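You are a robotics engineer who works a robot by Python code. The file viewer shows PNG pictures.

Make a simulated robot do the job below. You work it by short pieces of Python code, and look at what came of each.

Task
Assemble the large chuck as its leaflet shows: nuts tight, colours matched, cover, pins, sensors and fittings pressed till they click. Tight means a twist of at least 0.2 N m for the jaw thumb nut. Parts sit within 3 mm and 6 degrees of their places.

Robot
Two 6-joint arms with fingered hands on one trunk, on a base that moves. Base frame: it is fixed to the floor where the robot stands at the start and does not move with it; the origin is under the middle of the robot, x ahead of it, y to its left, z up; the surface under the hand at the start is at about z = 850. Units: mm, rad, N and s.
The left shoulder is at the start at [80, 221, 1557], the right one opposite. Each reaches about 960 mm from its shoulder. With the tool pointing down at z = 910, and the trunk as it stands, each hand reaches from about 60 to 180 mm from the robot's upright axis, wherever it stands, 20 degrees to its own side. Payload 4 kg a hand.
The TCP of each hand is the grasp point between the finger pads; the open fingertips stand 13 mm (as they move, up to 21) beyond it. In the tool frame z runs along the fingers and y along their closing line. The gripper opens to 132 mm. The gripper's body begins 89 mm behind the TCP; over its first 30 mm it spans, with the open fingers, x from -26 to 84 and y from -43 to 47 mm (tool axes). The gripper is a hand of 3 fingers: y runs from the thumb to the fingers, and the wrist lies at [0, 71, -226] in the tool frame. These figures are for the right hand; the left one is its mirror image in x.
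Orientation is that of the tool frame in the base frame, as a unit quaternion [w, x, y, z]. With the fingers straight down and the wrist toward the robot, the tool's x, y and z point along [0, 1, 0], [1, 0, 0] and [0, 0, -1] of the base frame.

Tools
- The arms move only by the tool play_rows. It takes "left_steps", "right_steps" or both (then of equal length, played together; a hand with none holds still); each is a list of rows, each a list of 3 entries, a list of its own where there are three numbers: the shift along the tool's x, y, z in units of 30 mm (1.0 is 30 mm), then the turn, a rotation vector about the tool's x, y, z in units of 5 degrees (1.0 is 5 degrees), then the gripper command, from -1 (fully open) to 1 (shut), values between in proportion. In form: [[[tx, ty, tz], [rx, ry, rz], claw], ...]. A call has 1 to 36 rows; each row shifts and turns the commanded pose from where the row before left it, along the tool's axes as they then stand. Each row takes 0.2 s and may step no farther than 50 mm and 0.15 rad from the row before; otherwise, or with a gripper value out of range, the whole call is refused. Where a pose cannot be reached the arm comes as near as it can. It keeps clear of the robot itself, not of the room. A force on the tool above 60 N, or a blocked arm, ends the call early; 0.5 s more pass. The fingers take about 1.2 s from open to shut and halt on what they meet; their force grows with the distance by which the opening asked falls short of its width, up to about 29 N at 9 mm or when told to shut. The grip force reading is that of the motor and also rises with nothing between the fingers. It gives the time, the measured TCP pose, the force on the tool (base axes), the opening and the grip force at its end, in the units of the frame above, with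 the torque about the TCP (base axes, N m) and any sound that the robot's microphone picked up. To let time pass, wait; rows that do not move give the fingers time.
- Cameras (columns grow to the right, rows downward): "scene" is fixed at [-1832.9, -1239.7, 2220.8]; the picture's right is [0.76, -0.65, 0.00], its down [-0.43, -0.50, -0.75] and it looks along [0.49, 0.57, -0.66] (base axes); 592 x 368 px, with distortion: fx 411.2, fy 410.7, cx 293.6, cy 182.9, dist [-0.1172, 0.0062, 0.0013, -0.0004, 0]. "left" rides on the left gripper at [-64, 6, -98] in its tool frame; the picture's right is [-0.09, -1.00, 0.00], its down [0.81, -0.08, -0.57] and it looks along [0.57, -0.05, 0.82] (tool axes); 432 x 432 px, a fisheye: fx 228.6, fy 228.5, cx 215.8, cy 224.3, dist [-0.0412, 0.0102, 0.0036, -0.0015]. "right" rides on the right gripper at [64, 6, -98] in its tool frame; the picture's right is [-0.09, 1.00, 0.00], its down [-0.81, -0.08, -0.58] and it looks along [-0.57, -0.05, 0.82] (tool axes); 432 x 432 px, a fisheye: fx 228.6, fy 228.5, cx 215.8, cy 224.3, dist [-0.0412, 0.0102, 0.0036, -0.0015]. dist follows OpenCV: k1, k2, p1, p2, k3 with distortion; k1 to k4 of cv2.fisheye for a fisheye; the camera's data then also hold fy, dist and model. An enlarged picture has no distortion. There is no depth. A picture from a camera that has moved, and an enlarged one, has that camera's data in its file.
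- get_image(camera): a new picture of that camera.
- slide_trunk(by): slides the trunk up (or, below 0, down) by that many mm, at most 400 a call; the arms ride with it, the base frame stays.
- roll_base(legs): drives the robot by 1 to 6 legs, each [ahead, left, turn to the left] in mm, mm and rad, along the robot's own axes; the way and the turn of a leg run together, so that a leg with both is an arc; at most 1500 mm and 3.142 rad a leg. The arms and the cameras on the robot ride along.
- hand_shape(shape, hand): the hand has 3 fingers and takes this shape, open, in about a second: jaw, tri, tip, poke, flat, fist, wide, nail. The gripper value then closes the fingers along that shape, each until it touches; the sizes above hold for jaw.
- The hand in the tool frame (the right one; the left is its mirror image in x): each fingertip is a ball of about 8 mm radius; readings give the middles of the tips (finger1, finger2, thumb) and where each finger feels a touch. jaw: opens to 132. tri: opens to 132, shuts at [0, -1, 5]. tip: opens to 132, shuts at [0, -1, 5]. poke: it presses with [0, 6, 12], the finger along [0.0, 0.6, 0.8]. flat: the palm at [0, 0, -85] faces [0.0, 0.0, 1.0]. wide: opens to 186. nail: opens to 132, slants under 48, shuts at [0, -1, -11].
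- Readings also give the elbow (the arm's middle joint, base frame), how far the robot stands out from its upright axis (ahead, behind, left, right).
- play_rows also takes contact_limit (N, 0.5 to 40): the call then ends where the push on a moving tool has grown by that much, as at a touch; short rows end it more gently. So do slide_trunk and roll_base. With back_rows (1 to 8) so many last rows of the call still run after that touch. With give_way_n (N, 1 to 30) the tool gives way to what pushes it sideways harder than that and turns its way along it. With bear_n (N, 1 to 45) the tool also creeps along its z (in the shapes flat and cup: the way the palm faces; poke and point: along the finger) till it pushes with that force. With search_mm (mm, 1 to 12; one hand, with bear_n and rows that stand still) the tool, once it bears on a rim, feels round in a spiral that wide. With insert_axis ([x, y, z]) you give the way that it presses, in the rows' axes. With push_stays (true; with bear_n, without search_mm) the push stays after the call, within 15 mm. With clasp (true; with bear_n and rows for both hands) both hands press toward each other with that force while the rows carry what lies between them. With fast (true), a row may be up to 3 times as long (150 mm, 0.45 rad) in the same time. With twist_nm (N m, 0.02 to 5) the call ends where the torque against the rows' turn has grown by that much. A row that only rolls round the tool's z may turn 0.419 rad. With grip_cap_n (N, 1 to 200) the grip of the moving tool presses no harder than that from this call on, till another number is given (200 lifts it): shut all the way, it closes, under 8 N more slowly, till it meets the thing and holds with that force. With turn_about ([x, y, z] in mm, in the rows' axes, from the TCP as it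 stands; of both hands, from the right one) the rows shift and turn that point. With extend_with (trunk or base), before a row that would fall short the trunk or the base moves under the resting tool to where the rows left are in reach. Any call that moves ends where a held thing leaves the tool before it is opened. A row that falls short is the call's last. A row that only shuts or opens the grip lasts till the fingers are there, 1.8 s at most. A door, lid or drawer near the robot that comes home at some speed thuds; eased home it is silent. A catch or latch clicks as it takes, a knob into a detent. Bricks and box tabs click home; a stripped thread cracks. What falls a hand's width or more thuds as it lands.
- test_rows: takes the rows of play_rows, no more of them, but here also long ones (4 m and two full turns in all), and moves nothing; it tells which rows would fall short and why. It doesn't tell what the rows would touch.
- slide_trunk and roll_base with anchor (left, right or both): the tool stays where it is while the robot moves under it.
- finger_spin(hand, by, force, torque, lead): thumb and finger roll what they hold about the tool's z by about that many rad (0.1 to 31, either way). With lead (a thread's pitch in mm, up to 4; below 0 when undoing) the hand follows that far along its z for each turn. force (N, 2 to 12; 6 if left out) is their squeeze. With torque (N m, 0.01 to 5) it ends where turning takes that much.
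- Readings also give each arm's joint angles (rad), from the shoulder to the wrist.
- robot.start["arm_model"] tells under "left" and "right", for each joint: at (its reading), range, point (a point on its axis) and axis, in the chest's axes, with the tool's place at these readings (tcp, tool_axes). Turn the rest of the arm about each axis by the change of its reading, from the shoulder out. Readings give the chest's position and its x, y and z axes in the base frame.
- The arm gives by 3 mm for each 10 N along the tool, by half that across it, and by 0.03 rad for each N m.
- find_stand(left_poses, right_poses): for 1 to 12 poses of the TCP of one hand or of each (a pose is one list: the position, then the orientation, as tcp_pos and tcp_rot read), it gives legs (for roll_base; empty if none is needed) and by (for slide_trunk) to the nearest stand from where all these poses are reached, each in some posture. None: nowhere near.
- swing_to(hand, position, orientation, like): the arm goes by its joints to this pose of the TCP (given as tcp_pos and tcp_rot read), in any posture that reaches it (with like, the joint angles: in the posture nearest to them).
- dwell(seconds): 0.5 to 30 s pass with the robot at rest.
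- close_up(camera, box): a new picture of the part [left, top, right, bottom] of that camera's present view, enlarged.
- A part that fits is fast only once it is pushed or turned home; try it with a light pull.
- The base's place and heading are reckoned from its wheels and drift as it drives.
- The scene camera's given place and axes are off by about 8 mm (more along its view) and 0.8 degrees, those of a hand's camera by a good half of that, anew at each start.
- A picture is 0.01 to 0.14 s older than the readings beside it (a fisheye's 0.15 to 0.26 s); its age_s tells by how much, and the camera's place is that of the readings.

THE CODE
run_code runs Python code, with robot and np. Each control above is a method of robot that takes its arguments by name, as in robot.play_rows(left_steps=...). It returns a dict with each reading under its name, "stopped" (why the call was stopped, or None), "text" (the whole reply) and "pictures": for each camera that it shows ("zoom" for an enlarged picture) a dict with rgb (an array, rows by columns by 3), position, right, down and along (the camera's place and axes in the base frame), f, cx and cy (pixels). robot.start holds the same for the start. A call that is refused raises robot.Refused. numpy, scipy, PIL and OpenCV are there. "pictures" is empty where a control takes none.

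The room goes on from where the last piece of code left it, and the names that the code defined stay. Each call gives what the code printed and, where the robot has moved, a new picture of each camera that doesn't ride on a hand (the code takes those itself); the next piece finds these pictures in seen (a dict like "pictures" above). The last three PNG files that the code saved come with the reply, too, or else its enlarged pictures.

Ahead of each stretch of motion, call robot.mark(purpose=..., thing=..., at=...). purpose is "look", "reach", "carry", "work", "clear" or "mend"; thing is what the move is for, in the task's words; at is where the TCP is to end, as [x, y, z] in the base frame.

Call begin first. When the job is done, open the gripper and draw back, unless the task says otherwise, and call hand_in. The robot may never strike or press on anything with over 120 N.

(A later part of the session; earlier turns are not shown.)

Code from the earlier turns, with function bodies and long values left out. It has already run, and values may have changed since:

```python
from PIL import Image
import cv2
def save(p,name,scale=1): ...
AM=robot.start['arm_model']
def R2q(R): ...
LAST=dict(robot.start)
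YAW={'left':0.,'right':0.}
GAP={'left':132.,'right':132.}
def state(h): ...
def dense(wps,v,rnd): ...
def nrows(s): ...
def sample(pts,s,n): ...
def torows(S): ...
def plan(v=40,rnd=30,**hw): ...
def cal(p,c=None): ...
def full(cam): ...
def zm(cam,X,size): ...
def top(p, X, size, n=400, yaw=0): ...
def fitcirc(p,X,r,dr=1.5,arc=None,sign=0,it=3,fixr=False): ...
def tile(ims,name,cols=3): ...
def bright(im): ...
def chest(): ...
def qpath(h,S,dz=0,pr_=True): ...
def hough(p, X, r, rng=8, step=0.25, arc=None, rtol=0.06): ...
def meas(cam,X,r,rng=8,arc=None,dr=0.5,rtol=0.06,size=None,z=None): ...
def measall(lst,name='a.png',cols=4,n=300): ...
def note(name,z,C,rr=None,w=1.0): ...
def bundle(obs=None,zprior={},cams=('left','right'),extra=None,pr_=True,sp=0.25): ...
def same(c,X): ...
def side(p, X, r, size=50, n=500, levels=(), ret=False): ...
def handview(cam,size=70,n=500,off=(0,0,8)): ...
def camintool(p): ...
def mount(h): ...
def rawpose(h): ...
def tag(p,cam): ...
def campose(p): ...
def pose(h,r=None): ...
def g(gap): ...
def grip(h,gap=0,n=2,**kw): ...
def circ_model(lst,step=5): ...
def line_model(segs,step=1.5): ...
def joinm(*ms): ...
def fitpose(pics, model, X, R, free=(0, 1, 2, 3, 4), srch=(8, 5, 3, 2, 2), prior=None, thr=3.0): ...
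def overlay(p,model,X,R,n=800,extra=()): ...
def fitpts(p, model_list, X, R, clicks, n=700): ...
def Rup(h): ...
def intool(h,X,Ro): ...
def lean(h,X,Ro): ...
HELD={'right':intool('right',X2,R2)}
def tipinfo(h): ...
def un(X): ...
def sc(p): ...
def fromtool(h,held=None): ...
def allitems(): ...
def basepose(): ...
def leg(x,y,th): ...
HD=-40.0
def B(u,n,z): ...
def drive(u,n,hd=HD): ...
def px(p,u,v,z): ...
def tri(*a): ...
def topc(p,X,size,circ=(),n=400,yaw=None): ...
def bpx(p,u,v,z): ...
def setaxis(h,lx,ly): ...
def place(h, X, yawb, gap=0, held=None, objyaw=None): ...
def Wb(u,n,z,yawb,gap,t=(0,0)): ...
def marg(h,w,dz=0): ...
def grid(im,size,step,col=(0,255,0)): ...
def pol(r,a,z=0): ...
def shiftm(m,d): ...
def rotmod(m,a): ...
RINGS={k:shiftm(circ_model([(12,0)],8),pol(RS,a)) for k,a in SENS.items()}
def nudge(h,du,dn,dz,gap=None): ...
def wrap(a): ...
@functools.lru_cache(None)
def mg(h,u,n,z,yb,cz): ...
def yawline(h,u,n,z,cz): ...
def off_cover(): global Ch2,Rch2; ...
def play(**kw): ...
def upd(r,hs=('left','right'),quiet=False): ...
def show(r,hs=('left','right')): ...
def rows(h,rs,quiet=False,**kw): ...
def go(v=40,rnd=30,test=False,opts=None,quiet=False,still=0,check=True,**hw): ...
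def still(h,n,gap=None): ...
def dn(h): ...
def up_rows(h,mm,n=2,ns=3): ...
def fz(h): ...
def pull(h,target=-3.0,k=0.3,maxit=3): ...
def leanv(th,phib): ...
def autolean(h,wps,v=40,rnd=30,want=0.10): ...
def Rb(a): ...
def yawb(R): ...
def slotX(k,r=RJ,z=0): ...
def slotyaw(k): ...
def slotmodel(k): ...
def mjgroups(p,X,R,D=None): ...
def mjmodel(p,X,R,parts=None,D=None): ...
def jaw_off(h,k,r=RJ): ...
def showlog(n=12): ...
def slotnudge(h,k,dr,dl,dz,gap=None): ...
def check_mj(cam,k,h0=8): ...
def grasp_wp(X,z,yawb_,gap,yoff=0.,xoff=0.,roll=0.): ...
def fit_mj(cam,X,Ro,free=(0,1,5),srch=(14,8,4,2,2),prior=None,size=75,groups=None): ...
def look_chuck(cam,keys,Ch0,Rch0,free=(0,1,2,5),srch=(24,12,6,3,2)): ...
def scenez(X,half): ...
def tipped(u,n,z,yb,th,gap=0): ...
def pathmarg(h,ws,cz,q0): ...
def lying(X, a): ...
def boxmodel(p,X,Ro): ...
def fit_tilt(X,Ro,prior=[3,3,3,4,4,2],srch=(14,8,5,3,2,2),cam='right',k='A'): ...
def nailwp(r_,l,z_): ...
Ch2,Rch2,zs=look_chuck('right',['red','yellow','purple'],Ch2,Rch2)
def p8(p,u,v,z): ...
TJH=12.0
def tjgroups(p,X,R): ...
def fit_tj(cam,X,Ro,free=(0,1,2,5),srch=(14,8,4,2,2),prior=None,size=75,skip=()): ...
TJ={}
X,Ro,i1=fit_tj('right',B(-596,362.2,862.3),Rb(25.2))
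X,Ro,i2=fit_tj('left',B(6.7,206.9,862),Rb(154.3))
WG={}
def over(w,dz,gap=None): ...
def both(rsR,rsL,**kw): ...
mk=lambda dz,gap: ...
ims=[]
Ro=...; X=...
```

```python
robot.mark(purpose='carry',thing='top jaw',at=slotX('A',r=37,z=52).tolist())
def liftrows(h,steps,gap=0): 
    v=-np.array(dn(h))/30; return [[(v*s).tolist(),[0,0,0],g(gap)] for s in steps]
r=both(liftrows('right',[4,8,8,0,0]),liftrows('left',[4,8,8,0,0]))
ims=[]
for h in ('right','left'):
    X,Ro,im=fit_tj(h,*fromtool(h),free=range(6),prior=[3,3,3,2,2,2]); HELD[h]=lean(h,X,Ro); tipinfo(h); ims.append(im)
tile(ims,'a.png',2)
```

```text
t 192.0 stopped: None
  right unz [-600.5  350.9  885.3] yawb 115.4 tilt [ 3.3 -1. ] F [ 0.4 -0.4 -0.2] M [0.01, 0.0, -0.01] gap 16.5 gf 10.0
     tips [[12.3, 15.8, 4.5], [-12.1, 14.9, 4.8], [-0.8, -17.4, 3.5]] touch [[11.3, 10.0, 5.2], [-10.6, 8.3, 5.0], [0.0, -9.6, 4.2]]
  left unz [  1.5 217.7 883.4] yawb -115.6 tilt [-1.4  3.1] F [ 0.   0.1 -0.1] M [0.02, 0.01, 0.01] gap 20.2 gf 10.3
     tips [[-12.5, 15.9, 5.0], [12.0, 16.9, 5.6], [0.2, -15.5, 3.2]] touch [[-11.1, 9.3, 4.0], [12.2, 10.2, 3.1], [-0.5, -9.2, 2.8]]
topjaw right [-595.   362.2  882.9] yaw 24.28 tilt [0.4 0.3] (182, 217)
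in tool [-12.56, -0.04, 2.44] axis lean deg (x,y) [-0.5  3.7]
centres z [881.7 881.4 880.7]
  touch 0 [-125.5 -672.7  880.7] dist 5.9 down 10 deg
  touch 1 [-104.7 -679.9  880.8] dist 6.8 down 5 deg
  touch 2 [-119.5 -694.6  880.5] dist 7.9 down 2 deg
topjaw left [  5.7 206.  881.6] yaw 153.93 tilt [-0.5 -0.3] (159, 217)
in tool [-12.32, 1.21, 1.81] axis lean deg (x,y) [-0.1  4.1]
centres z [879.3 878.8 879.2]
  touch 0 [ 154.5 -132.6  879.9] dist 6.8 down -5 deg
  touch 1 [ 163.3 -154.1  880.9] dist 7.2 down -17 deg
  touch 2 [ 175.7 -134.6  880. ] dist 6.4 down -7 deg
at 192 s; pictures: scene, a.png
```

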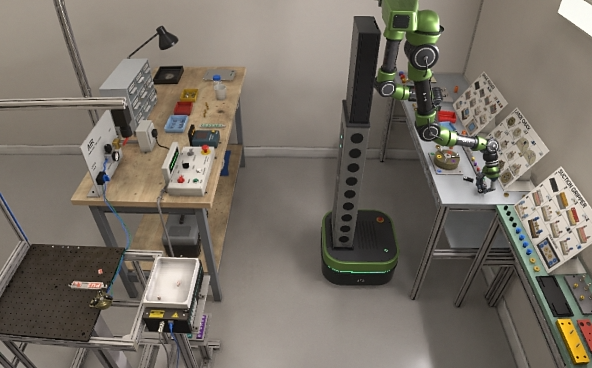

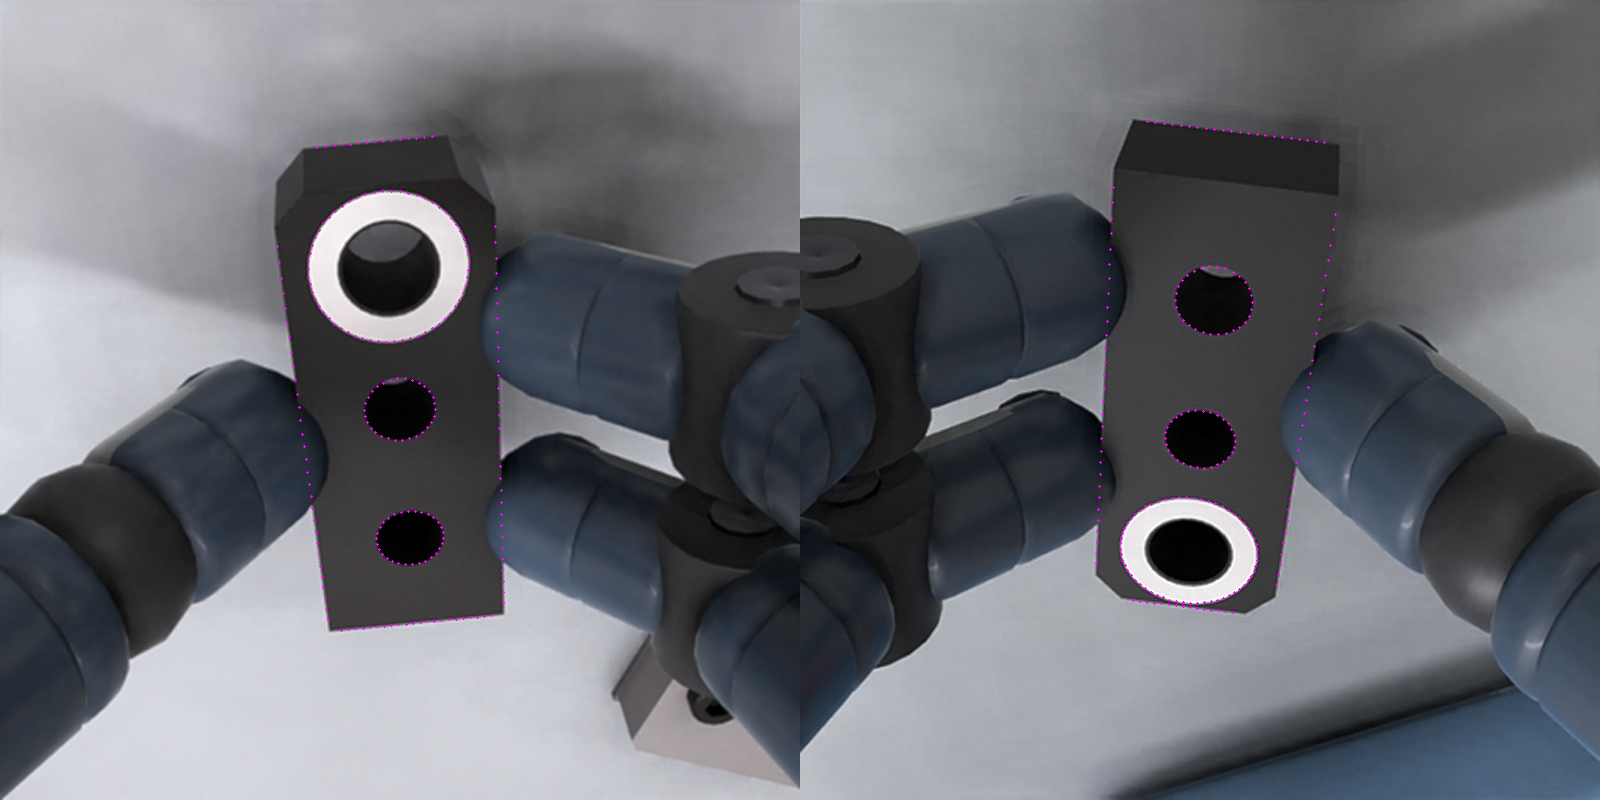

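```python
w=place('right',slotX('A',r=50,z=47),90,0,objyaw=slotyaw('A')); print(un(w[:3]),w)
s=state('right'); s[6]=0; w1=over(s,50); w2=w.copy(); w2[:3]=B(-440,285,968); w2[3]=w[3]+8; w3=over(w,14)
sl=state('left'); sl[6]=0; wl1=over(sl,55); wl2=sl.copy(); wl2[:3]=B(-25,220,968); wl2[3]-=3
S=go(right=[w1,w2,w3,w],left=[wl1,wl2],v=35,test=True); q=qpath('right',S['right'],pr_=False); print(q[:,-1].round(2))
robot.mark(purpose='carry',thing='top jaw',at=w[:3].tolist())
r=go(right=[w1,w2,w3,w],left=[wl1,wl2],v=35,still=2)
X,Ro,im=fit_tj('right',*fromtool('right'),free=range(6),prior=[1,1,1,1,1,1]); HELD['right']=lean('right',X,Ro)
Ch2,Rch2,zs=look_chuck('right',['red','yellow','purple'],Ch2,Rch2); d=jaw_off('right','A',r=50)
p=full('right'); tile([im,cv2.resize(bright(p['rgb']),(800,800))],'a.png',2)
zl=scenez(slotX('A',z=20),13); save(zl,'b.png',2)
```

```text
[-352.9  265.6  952.4] [ -23.4 -441.1  952.4   50.7    2.5   -2.7    0. ]
11 rows: every row is in reach
[0.8 0.8 0.7 0.6 0.5 0.4 0.3 0.3 0.2 0.1 0.1 0.1]
t 194.7 stopped: None
  right unz [-352.5  267.5  951.9] yawb 90.5 tilt [ 2.6 -2.8] F [ 0.7 -0.  -0.5] M [-0.01, 0.0, -0.04] gap 16.5 gf 10.5
     tips [[12.3, 15.8, 4.5], [-12.1, 14.9, 4.8], [-0.8, -17.4, 3.5]] touch [[12.0, 9.3, 5.3], [-11.7, 9.3, 5.4], [0.2, -10.4, 4.1]]
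  left unz [-24.7 218.5 967.5] yawb -118.2 tilt [-1.6  3.6] F [-0.   0.  -0.3] M [-0.03, 0.04, -0.01] gap 20.1 gf 10.4
     tips [[-11.1, 16.0, 3.8], [12.2, 15.9, 4.0], [-0.9, -16.7, 3.0]] touch [[-10.4, 10.2, 3.8], [11.8, 9.6, 4.3], [-0.2, -10.4, 3.3]]
     miss right [ 0.4  1.8 -0.4] [-0.3  0.  -0.1]
     miss left [ 0.3 -1.5 -0.5] [ 0.4 -0.2  0.5]
topjaw right [-352.3  280.1  949.6] yaw -0.67 tilt [-0.1 -0. ] (173, 217)
in tool [-12.64, -0.02, 2.47] axis lean deg (x,y) [-0.5  3.7]
chuck [-352.3  227.2  901.3] rot -0.44 [0. 0.] (104, 405)
off radial,lateral,height [ 2.9  0.5 48.3] yaw -0.23 tilt [-0.1 -0. ]
at 195 s; pictures: scene, a.png, b.png
```

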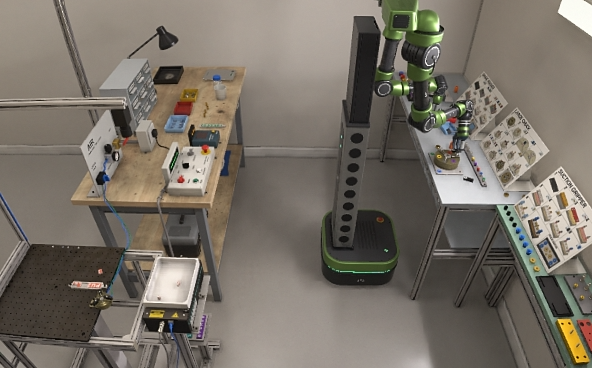

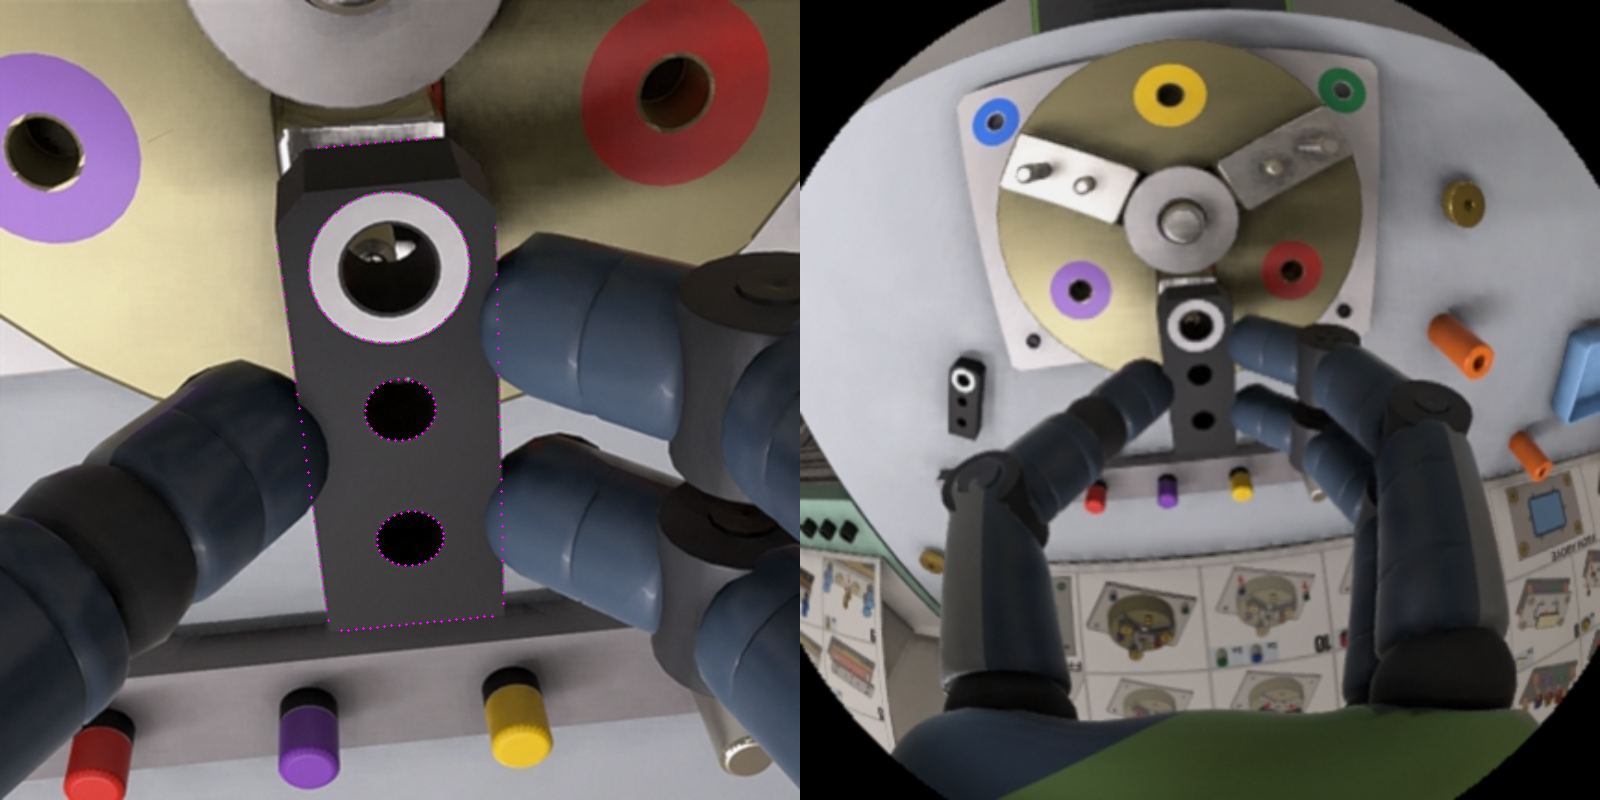

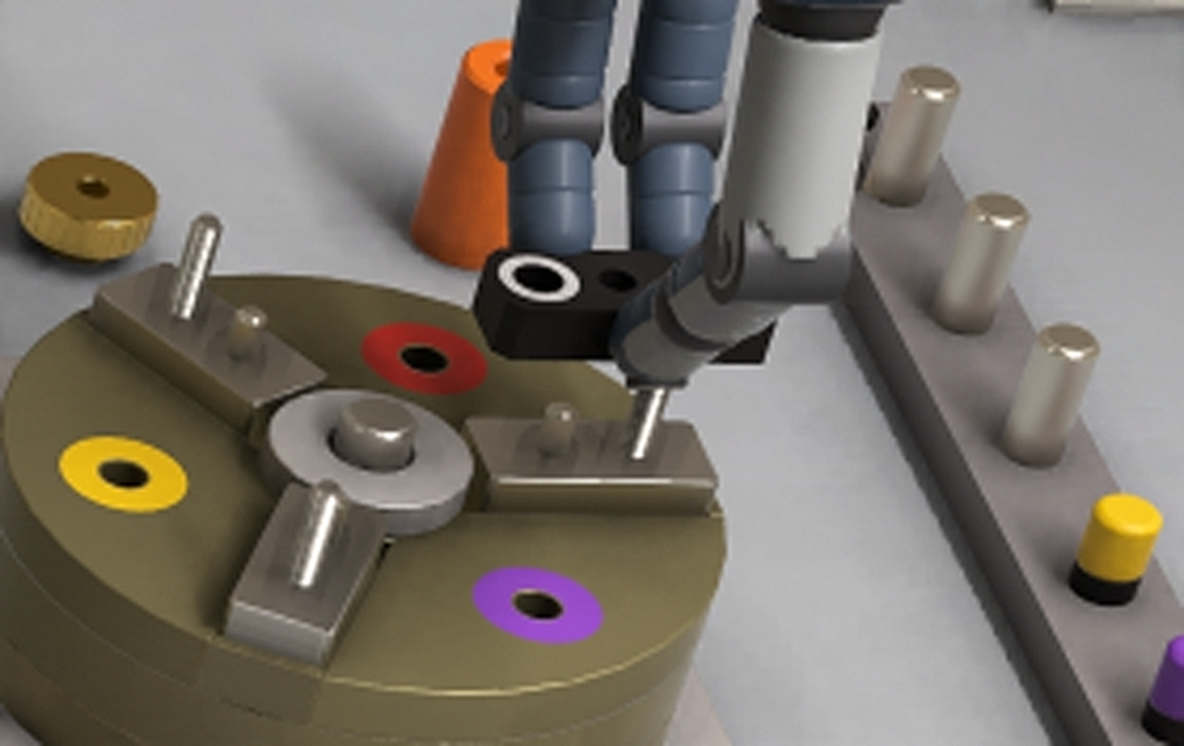

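```python
wa=slotnudge('right','A',-2.7,-0.5,-2.5); wb=slotnudge('right','A',-2.7,-0.5,-29.0)
robot.mark(purpose='carry',thing='top jaw',at=wb[:3].tolist())
r=go(right=[wa,wb],v=3,rnd=1,still=2,opts=dict(contact_limit=3))
X,Ro,im=fit_tj('right',*fromtool('right'),free=range(6),prior=[1,1,1,1,1,1]); HELD['right']=lean('right',X,Ro)
Ch2,Rch2,zs=look_chuck('right',['red','yellow','purple'],Ch2,Rch2); d=jaw_off('right','A',r=50)
Image.fromarray(im).save('a.png')
zl=scenez(slotX('A',z=20),13); save(zl,'b.png',2)
```

```text
t 197.6 stopped: None
  right unz [-353.1  263.3  924.9] yawb 90.5 tilt [ 2.6 -2.8] F [-0.3  0.1  1. ] M [0.03, 0.01, -0.02] gap 16.5 gf 9.5
     tips [[12.3, 15.8, 4.5], [-12.1, 14.9, 4.8], [-0.8, -17.4, 3.5]] touch [[12.0, 9.9, 4.1], [-10.8, 9.1, 4.8], [0.1, -9.4, 3.1]]
     miss right [-0.1 -1.4  2. ] [ 0.  0. -0.]
topjaw right [-352.9  276.   922.8] yaw -0.60 tilt [-0.   0.3] (158, 217)
in tool [-12.62, -0.06, 2.25] axis lean deg (x,y) [-0.8  3.8]
chuck [-352.7  226.2  902.3] rot -0.34 [0. 0.] (106, 405)
off radial,lateral,height [-0.3  0.  20.5] yaw -0.26 tilt [-0.   0.3]
at 198 s; pictures: scene, a.png, b.png
```

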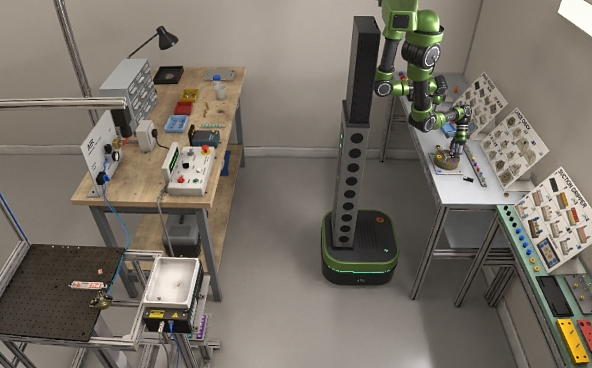

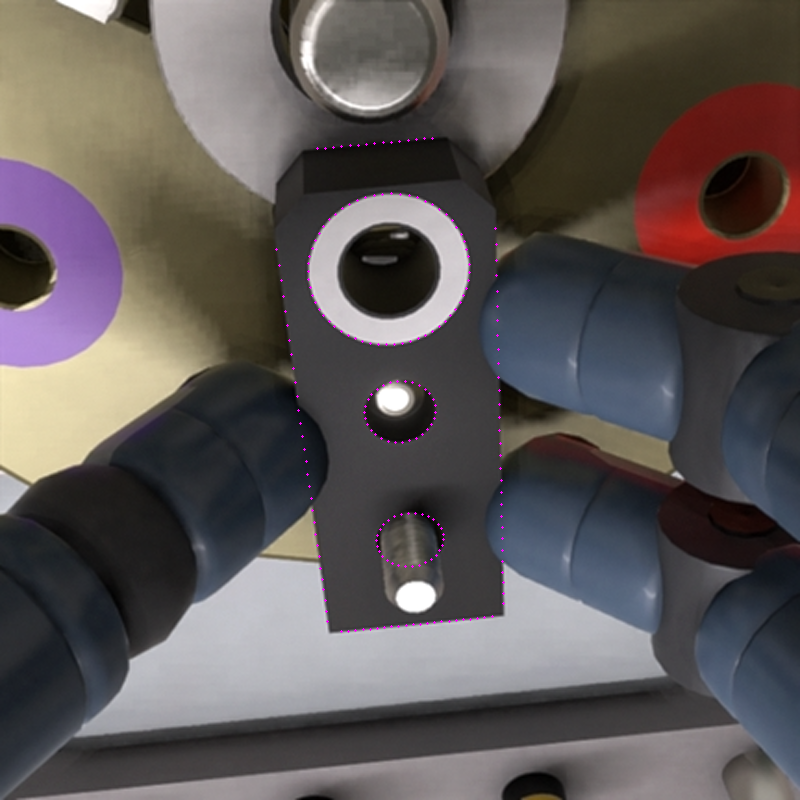

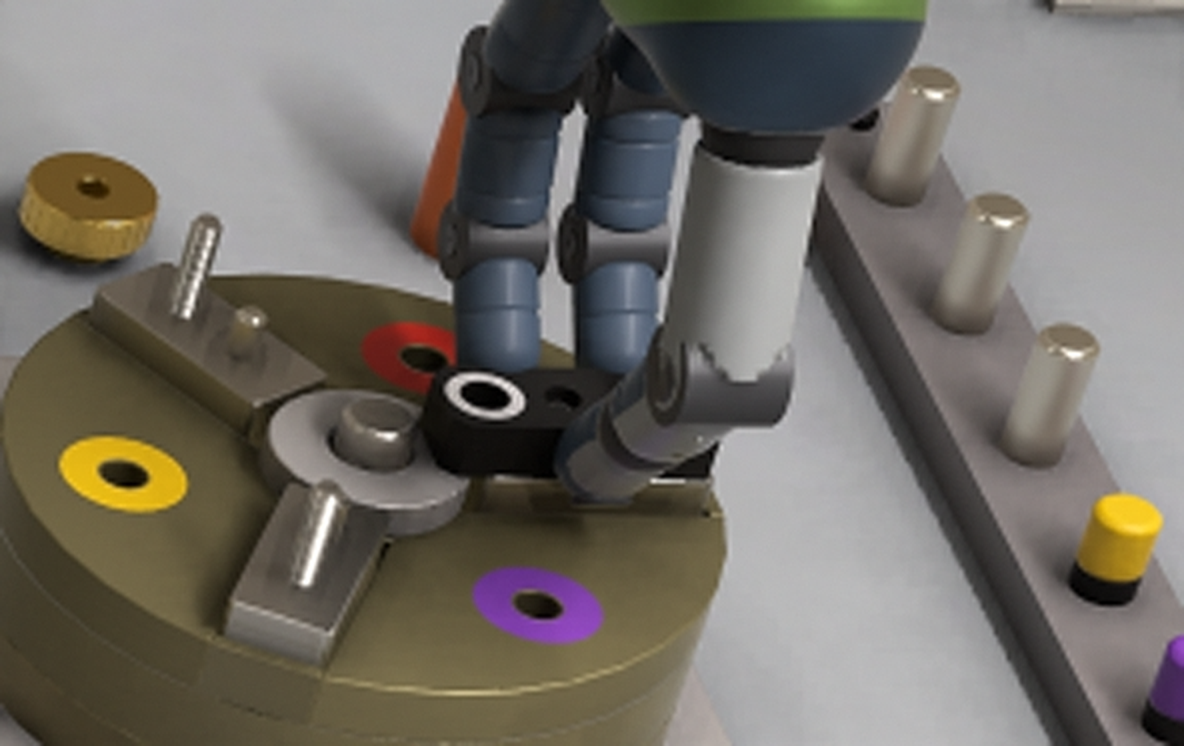

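```python
print(chest()[0])
tjc=un(B(-489,312,0))
for cz in (1582,1540,1500,1460,1420):
    print(cz,'L@B',mg('left',-321,208,925,-150,cz),mg('left',-321,208,965,-150,cz),'L@tj1',mg('left',-489,312,865,-115.5,cz),mg('left',-489,312,960,-125,cz),'L@C',mg('left',-385,208,925,-210.4,cz),mg('left',-385,208,965,-210.4,cz),
      'R@nutB',[mg('right',-613,481,866,yb,cz) for yb in (120,150,180)],'R@A',[mg('right',-352,277,950,yb,cz) for yb in (135,160,185)],'R@C',[mg('right',-396,202,950,yb,cz) for yb in (135,160,185)])
print('right alt: tj1 at 244.5'); 
for cz in (1582,1500,1420): print(cz,[(yb,mg('right',-489,312,865,yb,cz)) for yb in (200,215,230,244.5)])
print([ (j['range']) for j in AM['right']['joints']] if 'joints' in AM['right'] else AM['right'].keys())
```

```text
[-357.8 -141.3 1581.4]
1582 L@B 0.97 0.89 L@tj1 -9 -9 L@C 0.33 0.24 R@nutB [-9, -9, -9] R@A [0.79, 0.93, 0.72] R@C [0.8, 1.07, 0.72]
1540 L@B 0.88 0.78 L@tj1 -9 -9 L@C 0.23 0.18 R@nutB [-9, -9, -9] R@A [0.75, 1.03, 0.6] R@C [0.69, 0.99, 0.61]
1500 L@B 0.78 0.69 L@tj1 -9 -9 L@C 0.18 0.15 R@nutB [-9, -9, -9] R@A [0.65, 0.92, 0.53] R@C [0.6, 0.9, 0.54]
1460 L@B 0.69 0.6 L@tj1 -9 0.5 L@C 0.15 0.12 R@nutB [-9, -9, -9] R@A [0.55, 0.82, 0.47] R@C [0.51, 0.8, 0.48]
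1420 L@B 0.6 0.51 L@tj1 -9 0.37 L@C 0.12 0.1 R@nutB [-9, 0.62, 0.05] R@A [0.46, 0.73, 0.42] R@C [0.42, 0.7, 0.43]
right alt: tj1 at 244.5
1582 [(200, -9), (215, -9), (230, -9), (244.5, -9)]
1500 [(200, 0.29), (215, 0.79), (230, 0.99), (244.5, 0.93)]
1420 [(200, 0.18), (215, 0.59), (230, 0.91), (244.5, 0.85)]
dict_keys(['at', 'range', 'point', 'axis', 'slides', 'tcp', 'tool_axes'])
at 198 s; pictures: none, as the robot has not moved
```

```python
def mg(h,u,n,z,yb,cz): return marg(h,Wb(u,n,z,yb,0),cz-chest()[0][2])[0]
for cz in (1582,1540,1500,1460):
    print(cz,'L@B',mg('left',-321,208,925,-150,cz),mg('left',-321,208,965,-150,cz),'L@tj1',mg('left',-489,312,865,-115.5,cz),mg('left',-489,312,960,-125,cz),'L@C',mg('left',-385,208,925,-210.4,cz),mg('left',-385,208,965,-210.4,cz),
      'R@nutB',[mg('right',-613,481,866,yb,cz) for yb in (120,135,150,180)],'R@A',[mg('right',-352,277,950,yb,cz) for yb in (135,160,185)],'R@C',[mg('right',-396,202,950,yb,cz) for yb in (135,160,185)])
print('right alt: tj1 at 244.5'); 
for cz in (1582,1500): print(cz,[(yb,mg('right',-489,312,865,yb,cz)) for yb in (200,215,230,244.5)],[(yb,mg('right',-385,208,925,yb,cz)) for yb in (150,200,215,230,244.5)])
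print(AM['right']['range'])
```

```text
1582 L@B 0.66 0.57 L@tj1 -9 0.46 L@C 0.14 0.11 R@nutB [-9, -9, -9, 0.12] R@A [0.52, 0.79, 0.45] R@C [0.48, 0.77, 0.47]
1540 L@B 0.57 0.47 L@tj1 -9 0.33 L@C 0.11 0.09 R@nutB [0.46, 0.63, 0.64, 0.04] R@A [0.43, 0.69, 0.4] R@C [0.39, 0.66, 0.42]
1500 L@B 0.47 0.38 L@tj1 0.46 0.23 L@C 0.09 0.07 R@nutB [0.77, 0.87, 0.54, 0.01] R@A [0.34, 0.6, 0.36] R@C [0.3, 0.55, 0.37]
1460 L@B 0.38 0.29 L@tj1 0.3 0.15 L@C 0.07 0.06 R@nutB [0.81, 0.79, 0.47, -0.01] R@A [0.25, 0.5, 0.32] R@C [0.21, 0.45, 0.33]
right alt: tj1 at 244.5
1582 [(200, 0.21), (215, 0.64), (230, 0.98), (244.5, 0.92)] [(150, 0.7), (200, 0.12), (215, 0.04), (230, 0.45), (244.5, 0.78)]
1500 [(200, 0.14), (215, 0.5), (230, 0.81), (244.5, 0.72)] [(150, 0.51), (200, 0.08), (215, 0.01), (230, 0.36), (244.5, 0.62)]
[[-1.8675, 1.8675], [-1.15192, 2.16421], [0.0, 0.0], [0.03491, 2.56563], [-2.86234, 2.86234], [-2.00713, 2.00713], [-3.00197, 3.00197]]
at 198 s; pictures: none, as the robot has not moved
```

```python
s=state('right'); w1=over(s,1.5,29); w2=over(s,50,31)
robot.mark(purpose='clear',thing='top jaw',at=w2[:3].tolist())
r=go(right=[w1,over(s,14,31),w2],v=30,rnd=2,quiet=True)
r=robot.hand_shape(shape='tip',hand='right'); GAP['right']=132; upd(r,('right',))
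wl=place('left',slotX('B',r=50,z=52+80),-150,0,objyaw=slotyaw('B')); wr=Wb(-613.6,478,988,140,44)
wr1=Wb(-480,350,992,118,70)
S=go(right=[wr1,wr],left=[wl],v=40,test=True)
for h in S: print(h,qpath(h,S[h],pr_=False)[:,-1].round(2))
```

```text
t 199.9 stopped: None
  right unz [-352.6  263.5  972.3] yawb 90.5 tilt [ 2.5 -2.8] F [-0.5 -0.4  0. ] M [0.02, 0.04, -0.02] gap 130.2 gf 0.0
10 rows: every row is in reach
right [0.1 0.1 0.2 0.3 0.4 0.5 0.6 0.7 0.8 0.7 0.7]
left [0.7 0.7 0.7 0.6 0.6 0.5 0.5 0.5 0.4 0.4 0.4]
at 200 s; pictures: scene
```

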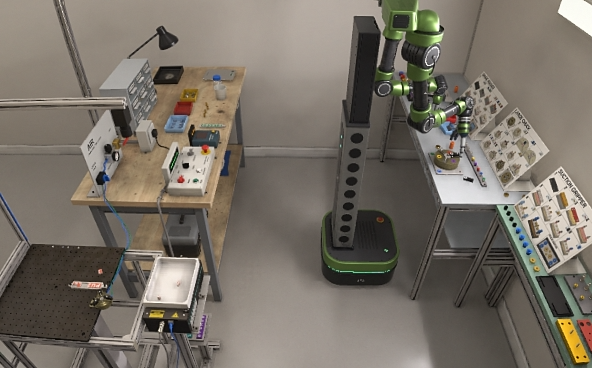

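```python
wl=place('left',slotX('B',r=50,z=54),-150,0,objyaw=slotyaw('B')); wl1=wl.copy(); wl1[:3]=B(-270,210,972); wl1[3]+=6
robot.mark(purpose='carry',thing='top jaw',at=wl[:3].tolist())
r=go(right=[wr1,wr],left=[wl1,wl],v=40)
robot.mark(purpose='reach',thing='thumb nut',at=B(-613.6,478,908).tolist())
r=robot.slide_trunk(by=-80,anchor='left'); upd(r); print(chest()[0])
X,Ro,im=fit_tj('left',*fromtool('left'),free=range(6),prior=[1,1,1,1,1,1]); HELD['left']=lean('left',X,Ro)
tile([cv2.resize(bright(full(h)['rgb']),(800,800)) for h in ('right','left')],'b.png',2)
zz=zm('right',B(-613.6,480.8,860),50); tile([cv2.resize(bright(zz['rgb']),(800,800),interpolation=cv2.INTER_CUBIC),im],'a.png',2)
```

```text
t 202.7 stopped: None
  right unz [-615.3  481.6  989.1] yawb 140.3 tilt [ 0.1 -0.1] F [0.1 0.9 0. ] M [0.0, 0.01, -0.01] gap 44.0 gf 0.0
  left unz [-319.6  210.   957. ] yawb -150.1 tilt [1.2 3.6] F [-0.1  0.8 -1.3] M [0.03, 0.02, -0.04] gap 19.8 gf 9.5
     tips [[-11.1, 16.0, 3.8], [12.2, 15.9, 4.0], [-0.9, -16.7, 3.0]] touch [[-11.3, 9.9, 4.9], [12.2, 9.3, 4.4], [-0.8, -10.5, 3.2]]
     miss right [-1.7  3.6  1.1] [ 0.3  0.1 -0.1]
     miss left [-0.4  1.2 -1.1] [-0.1  0.5 -0.4]
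t 204.7 stopped: None
  left unz [-319.7  210.1  956.7] yawb -150.0 tilt [1.2 3.6] F [ 0.2  0.7 -0.9] M [0.01, 0.02, 0.01] gap 19.8 gf 9.9
     tips [[-11.1, 16.0, 3.8], [12.2, 15.9, 4.0], [-0.9, -16.7, 3.0]] touch [[-11.1, 9.5, 3.7], [11.8, 9.5, 4.4], [-0.1, -10.1, 2.5]]
  right unz [-616.4  482.1  909.6] yawb 140.2 tilt [ 0.2 -0.2] F [ 0.4 -0.   0.2] M [-0.02, 0.0, 0.03] gap 44.0 gf 0.1
[-359.3 -143.7 1502.6]
topjaw left [-309.4  203.5  954.9] yaw 119.64 tilt [0.7 1.1] (163, 217)
in tool [-12.22, 0.46, 2.03] axis lean deg (x,y) [-0.7  2.5]
at 205 s; pictures: scene, b.png, a.png
```

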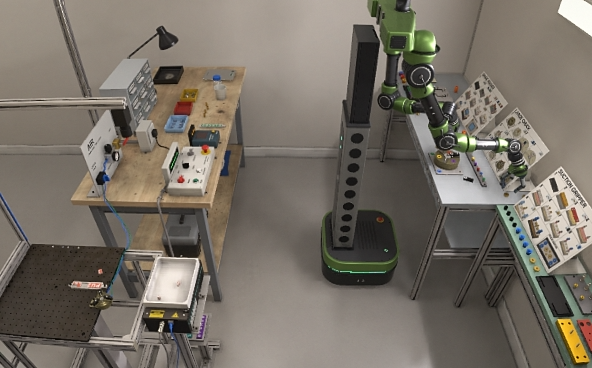

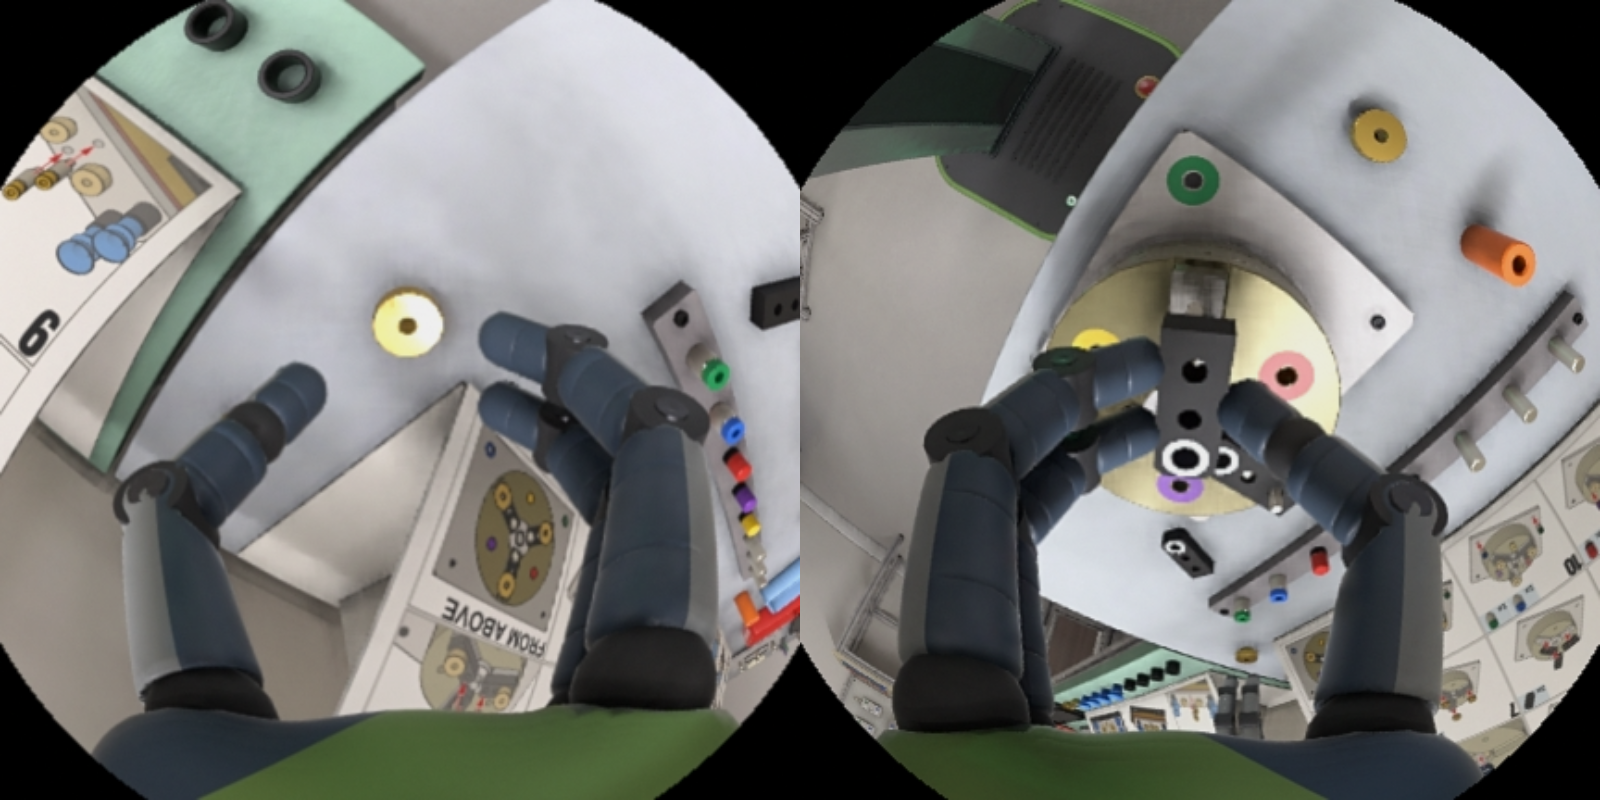

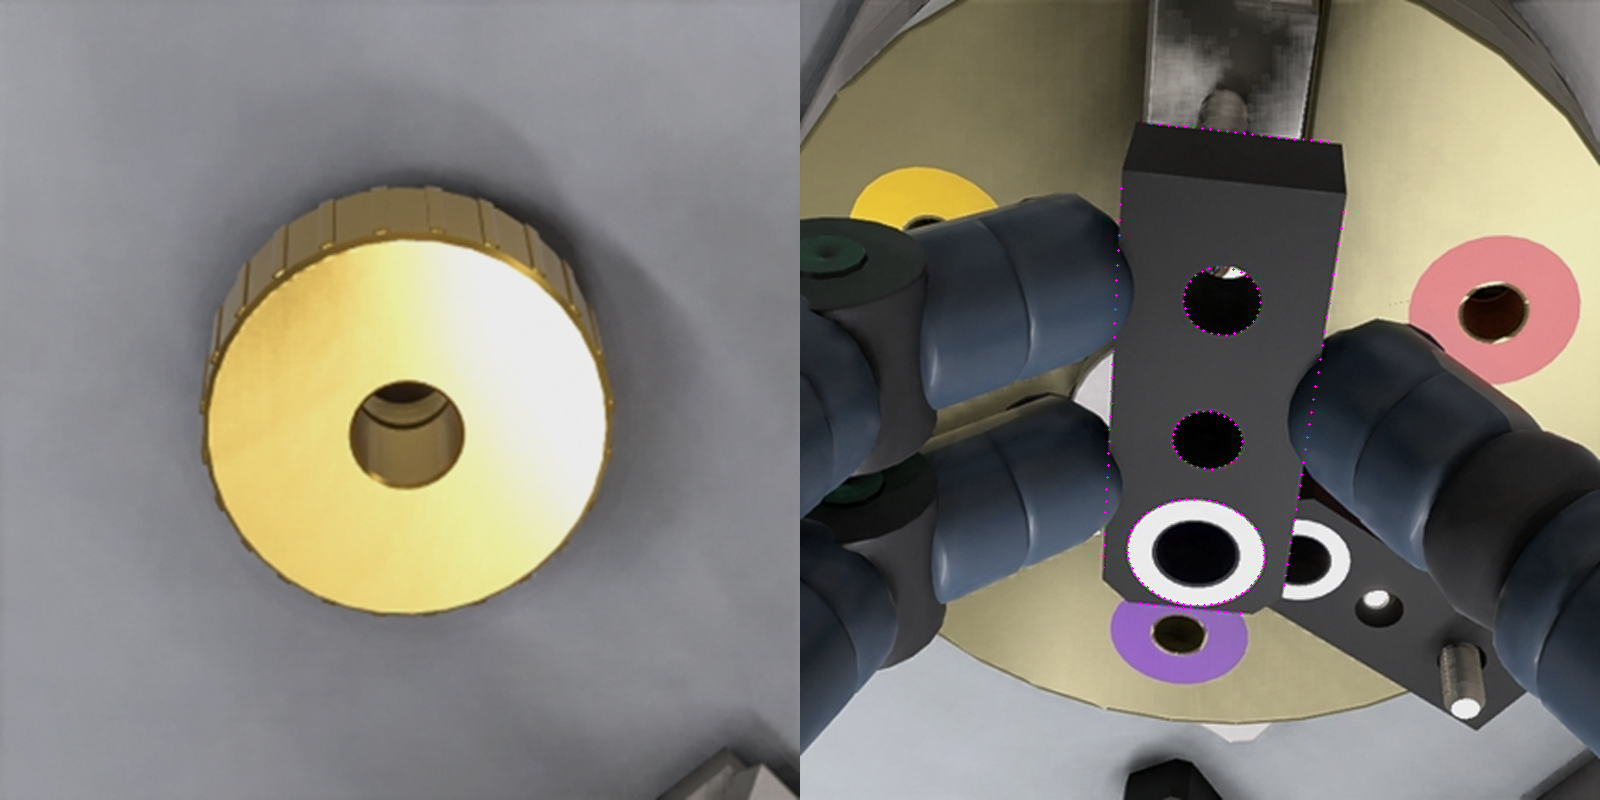

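```python
Ch2,Rch2,zs=look_chuck('left',['red','green','purple','yellow'],Ch2,Rch2); d=jaw_off('left','B',r=50)
ims=[overlay(z_,joinm(*[RINGS[k] for k in ['red','green','purple','yellow']]),Ch2,Rch2,400) for z_ in zs]
tile(ims,'a.png',4)
zz=zm('right',B(-613.6,480.8,860),50)
for zt in (861,863,865):
    X=p8(zz,407,434,zt); C1,r1,e=fitcirc(zz,X,3.5,0.8); C2,r2,e2=fitcirc(zz,C1,12.4,0.6,arc=(0,360)); print(zt,un(C1),r1,un(C2),r2,e2)
    for nm,uv in dict(l=(201,408),r=(614,408),near=(407,186),topnear=(407,238),far=(407,615)).items():
        print('   ',nm,[round(float(np.linalg.norm(p8(zz,*uv,zt-dz_)[:2]-C1[:2])),2) for dz_ in (0,1,8,9,10)])
```

```text
chuck [-353.3  225.2  901.5] rot -0.24 [0. 0.] (81, 720)
off radial,lateral,height [-1.1 -2.9 53.4] yaw -0.12 tilt [0.7 1.1]
861 [-612.6  481.1  861. ] 3.7807029620599675 [-612.6  481.   861. ] 13.030799051656711 0.017335476174707765
    l [13.57, 13.57, 13.99, 14.1, 14.22]
    r [13.63, 13.7, 14.55, 14.72, 14.9]
    near [16.41, 16.09, 13.81, 13.48, 13.15]
    topnear [13.16, 12.81, 10.37, 10.02, 9.68]
    far [13.2, 13.72, 17.4, 17.93, 18.45]
863 [-613.3  480.5  863. ] 3.727692202440909 [-613.3  480.5  863. ] 12.85656901459836 0.017015571258422568
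    l [13.39, 13.39, 13.81, 13.93, 14.05]
    r [13.45, 13.51, 14.37, 14.54, 14.72]
    near [16.2, 15.87, 13.59, 13.26, 12.94]
    topnear [12.98, 12.63, 10.2, 9.85, 9.5]
    far [13.02, 13.54, 17.22, 17.75, 18.27]
865 [-613.9  479.9  865. ] 3.6774119893384993 [-613.9  479.9  865. ] 12.678301807215961 0.016698710724567967
    l [13.21, 13.21, 13.64, 13.75, 13.88]
    r [13.26, 13.33, 14.19, 14.36, 14.54]
    near [15.97, 15.65, 13.36, 13.04, 12.71]
    topnear [12.8, 12.45, 10.02, 9.67, 9.32]
    far [12.84, 13.37, 17.05, 17.57, 18.1]
at 205 s; pictures: a.png
```

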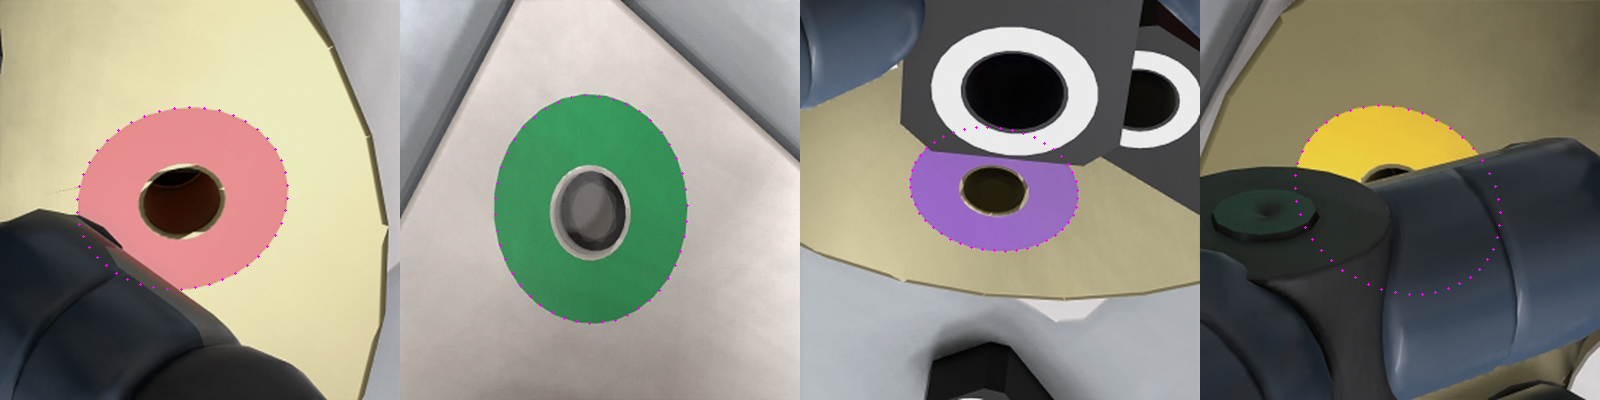

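```python
Xn=B(-613.3,480.5,863)
wa=place('left',slotX('B',r=50,z=47),-150,0,objyaw=slotyaw('B')); wb=place('left',slotX('B',r=50,z=19.2),-150,0,objyaw=slotyaw('B'))
wn=grasp_wp(Xn,867.5,140,36,2.1,roll=1.5)
robot.mark(purpose='carry',thing='top jaw',at=wb[:3].tolist())
r=go(left=[wa,wb],right=[over(wn,20,40),wn],v=3.5,rnd=1.5,still=2,opts=dict(contact_limit=3))
X,Ro,im=fit_tj('left',*fromtool('left'),free=range(6),prior=[1,1,1,1,1,1]); HELD['left']=lean('left',X,Ro)
Ch2,Rch2,zs=look_chuck('left',['red','green','purple','yellow'],Ch2,Rch2); d=jaw_off('left','B',r=50)
im2,zz=handview('right',70,800); tile([im,im2],'a.png',2)
```

```text
t 208.4 stopped: stopped in row 16 (left hand): the force on the tool changed by as much as was asked; the commanded pose now lies on the row's line, as far along as the tool got
  left unz [-320.2  206.8  924.2] yawb -150.1 tilt [1.  2.5] F [0.1 1.  3.3] M [0.0, 0.01, 0.0] gap 19.7 gf 10.3
     tips [[-11.1, 16.0, 3.8], [12.2, 15.9, 4.0], [0.7, -15.8, 2.9]] touch [[-10.9, 9.4, 4.8], [11.7, 10.0, 3.5], [0.2, -10.0, 2.8]]
  right unz [-614.4  482.1  867.7] yawb 139.7 tilt [1.3 0.5] F [ 0.3  0.2 -0.1] M [0.01, 0.0, 0.0] gap 36.6 gf 0.1
     miss left [ 0.  -0.2  1.6] [-0.2 -0.1  0.2]
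     miss right [ 0.3 -0.1  0.2] [-0.3 -0.2  0.2]
topjaw left [-309.8  199.9  922.9] yaw 119.56 tilt [-0.3  0.2] (149, 217)
in tool [-12.41, 0.72, 1.51] axis lean deg (x,y) [-0.2  2.6]
chuck [-353.3  225.4  902.1] rot -0.30 [0. 0.] (72, 720)
off radial,lateral,height [ 0.5  0.6 20.7] yaw -0.13 tilt [-0.3  0.2]
at 208 s; pictures: scene, a.png
```

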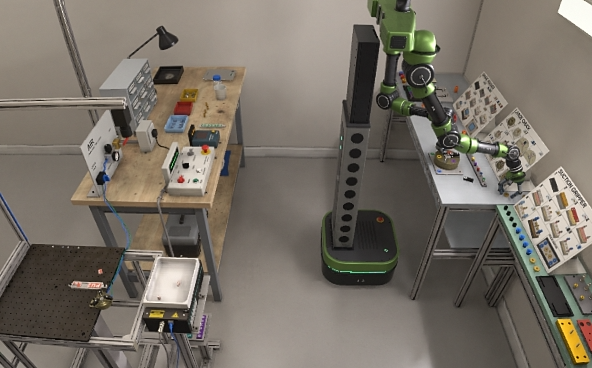

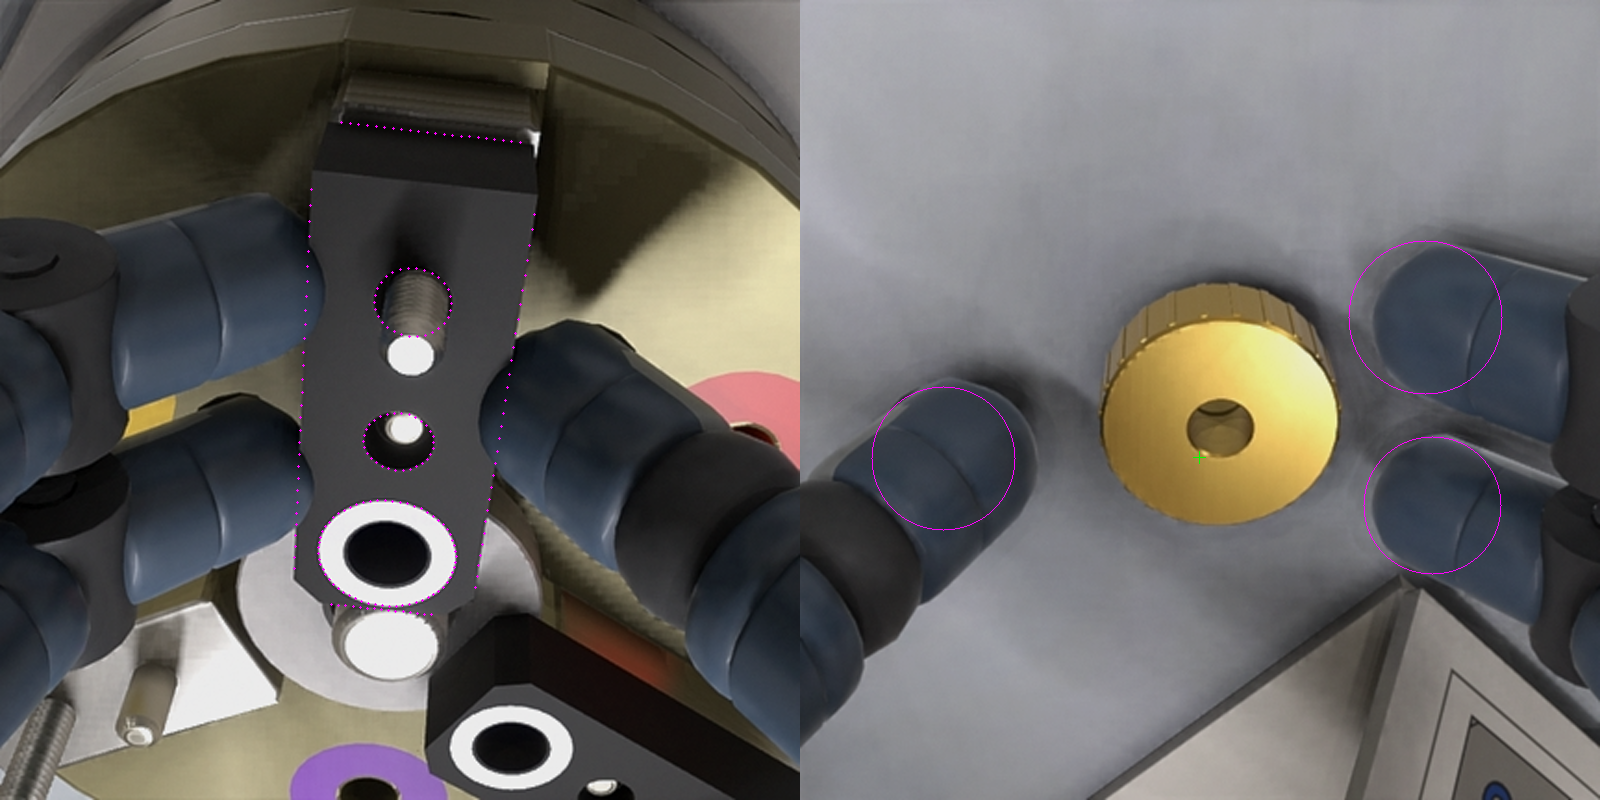

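```python
def nutmodel(p,X,R,skirt=True):
    c=R.T@(p['position']-X); al=np.degrees(np.arctan2(c[1],c[0]))
    L=[(12.85,0,(al+80,al+280)),(3.73,0)]
    L.append((12.85,0,(al-80,al+80)))
    if skirt: L.append((13.3,-9.3,(al-50,al+50)))
    return circ_model(L,5)
def fit_nut(cam,X,Ro=None,free=(0,1),srch=(14,8,4,2,2),prior=None,skirt=True,size=45):
    Ro=np.eye(3) if Ro is None else Ro
    zz=zm(cam,X-[0,0,3],size); m=nutmodel(zz,X,Ro,skirt); X,Ro,n_=fitpose(zz,m,X,Ro,free=free,srch=srch,prior=prior)
    print('nut',cam,un(X),'tilt',np.degrees(un(Ro[:,2])[:2]),n_); return X,Ro,overlay(zz,m,X,Ro,800)
X,Ro,im=fit_nut('right',Xn); lean('right',X,Ro)
Xn,Rn,im=fit_nut('right',X,free=(0,1,2)); lean('right',Xn,Rn); tipinfo('right'); print(LAST['right_fingertips'])
Image.fromarray(im).save('a.png')
```

```text
nut right [-613.3  479.9  863. ] tilt [0. 0.] (104, 164)
in tool [0.59, 2.32, 4.79] axis lean deg (x,y) [0.2 1.4]
nut right [-613.3  479.9  862.8] tilt [0. 0.] (114, 164)
in tool [0.51, 2.28, 4.98] axis lean deg (x,y) [0.2 1.4]
centres z [863.2 863.6 863.4]
[[11.7, 24.5, 5.2], [-11.8, 26.0, 4.7], [0.2, -28.5, 3.7]]
at 208 s; pictures: a.png
```

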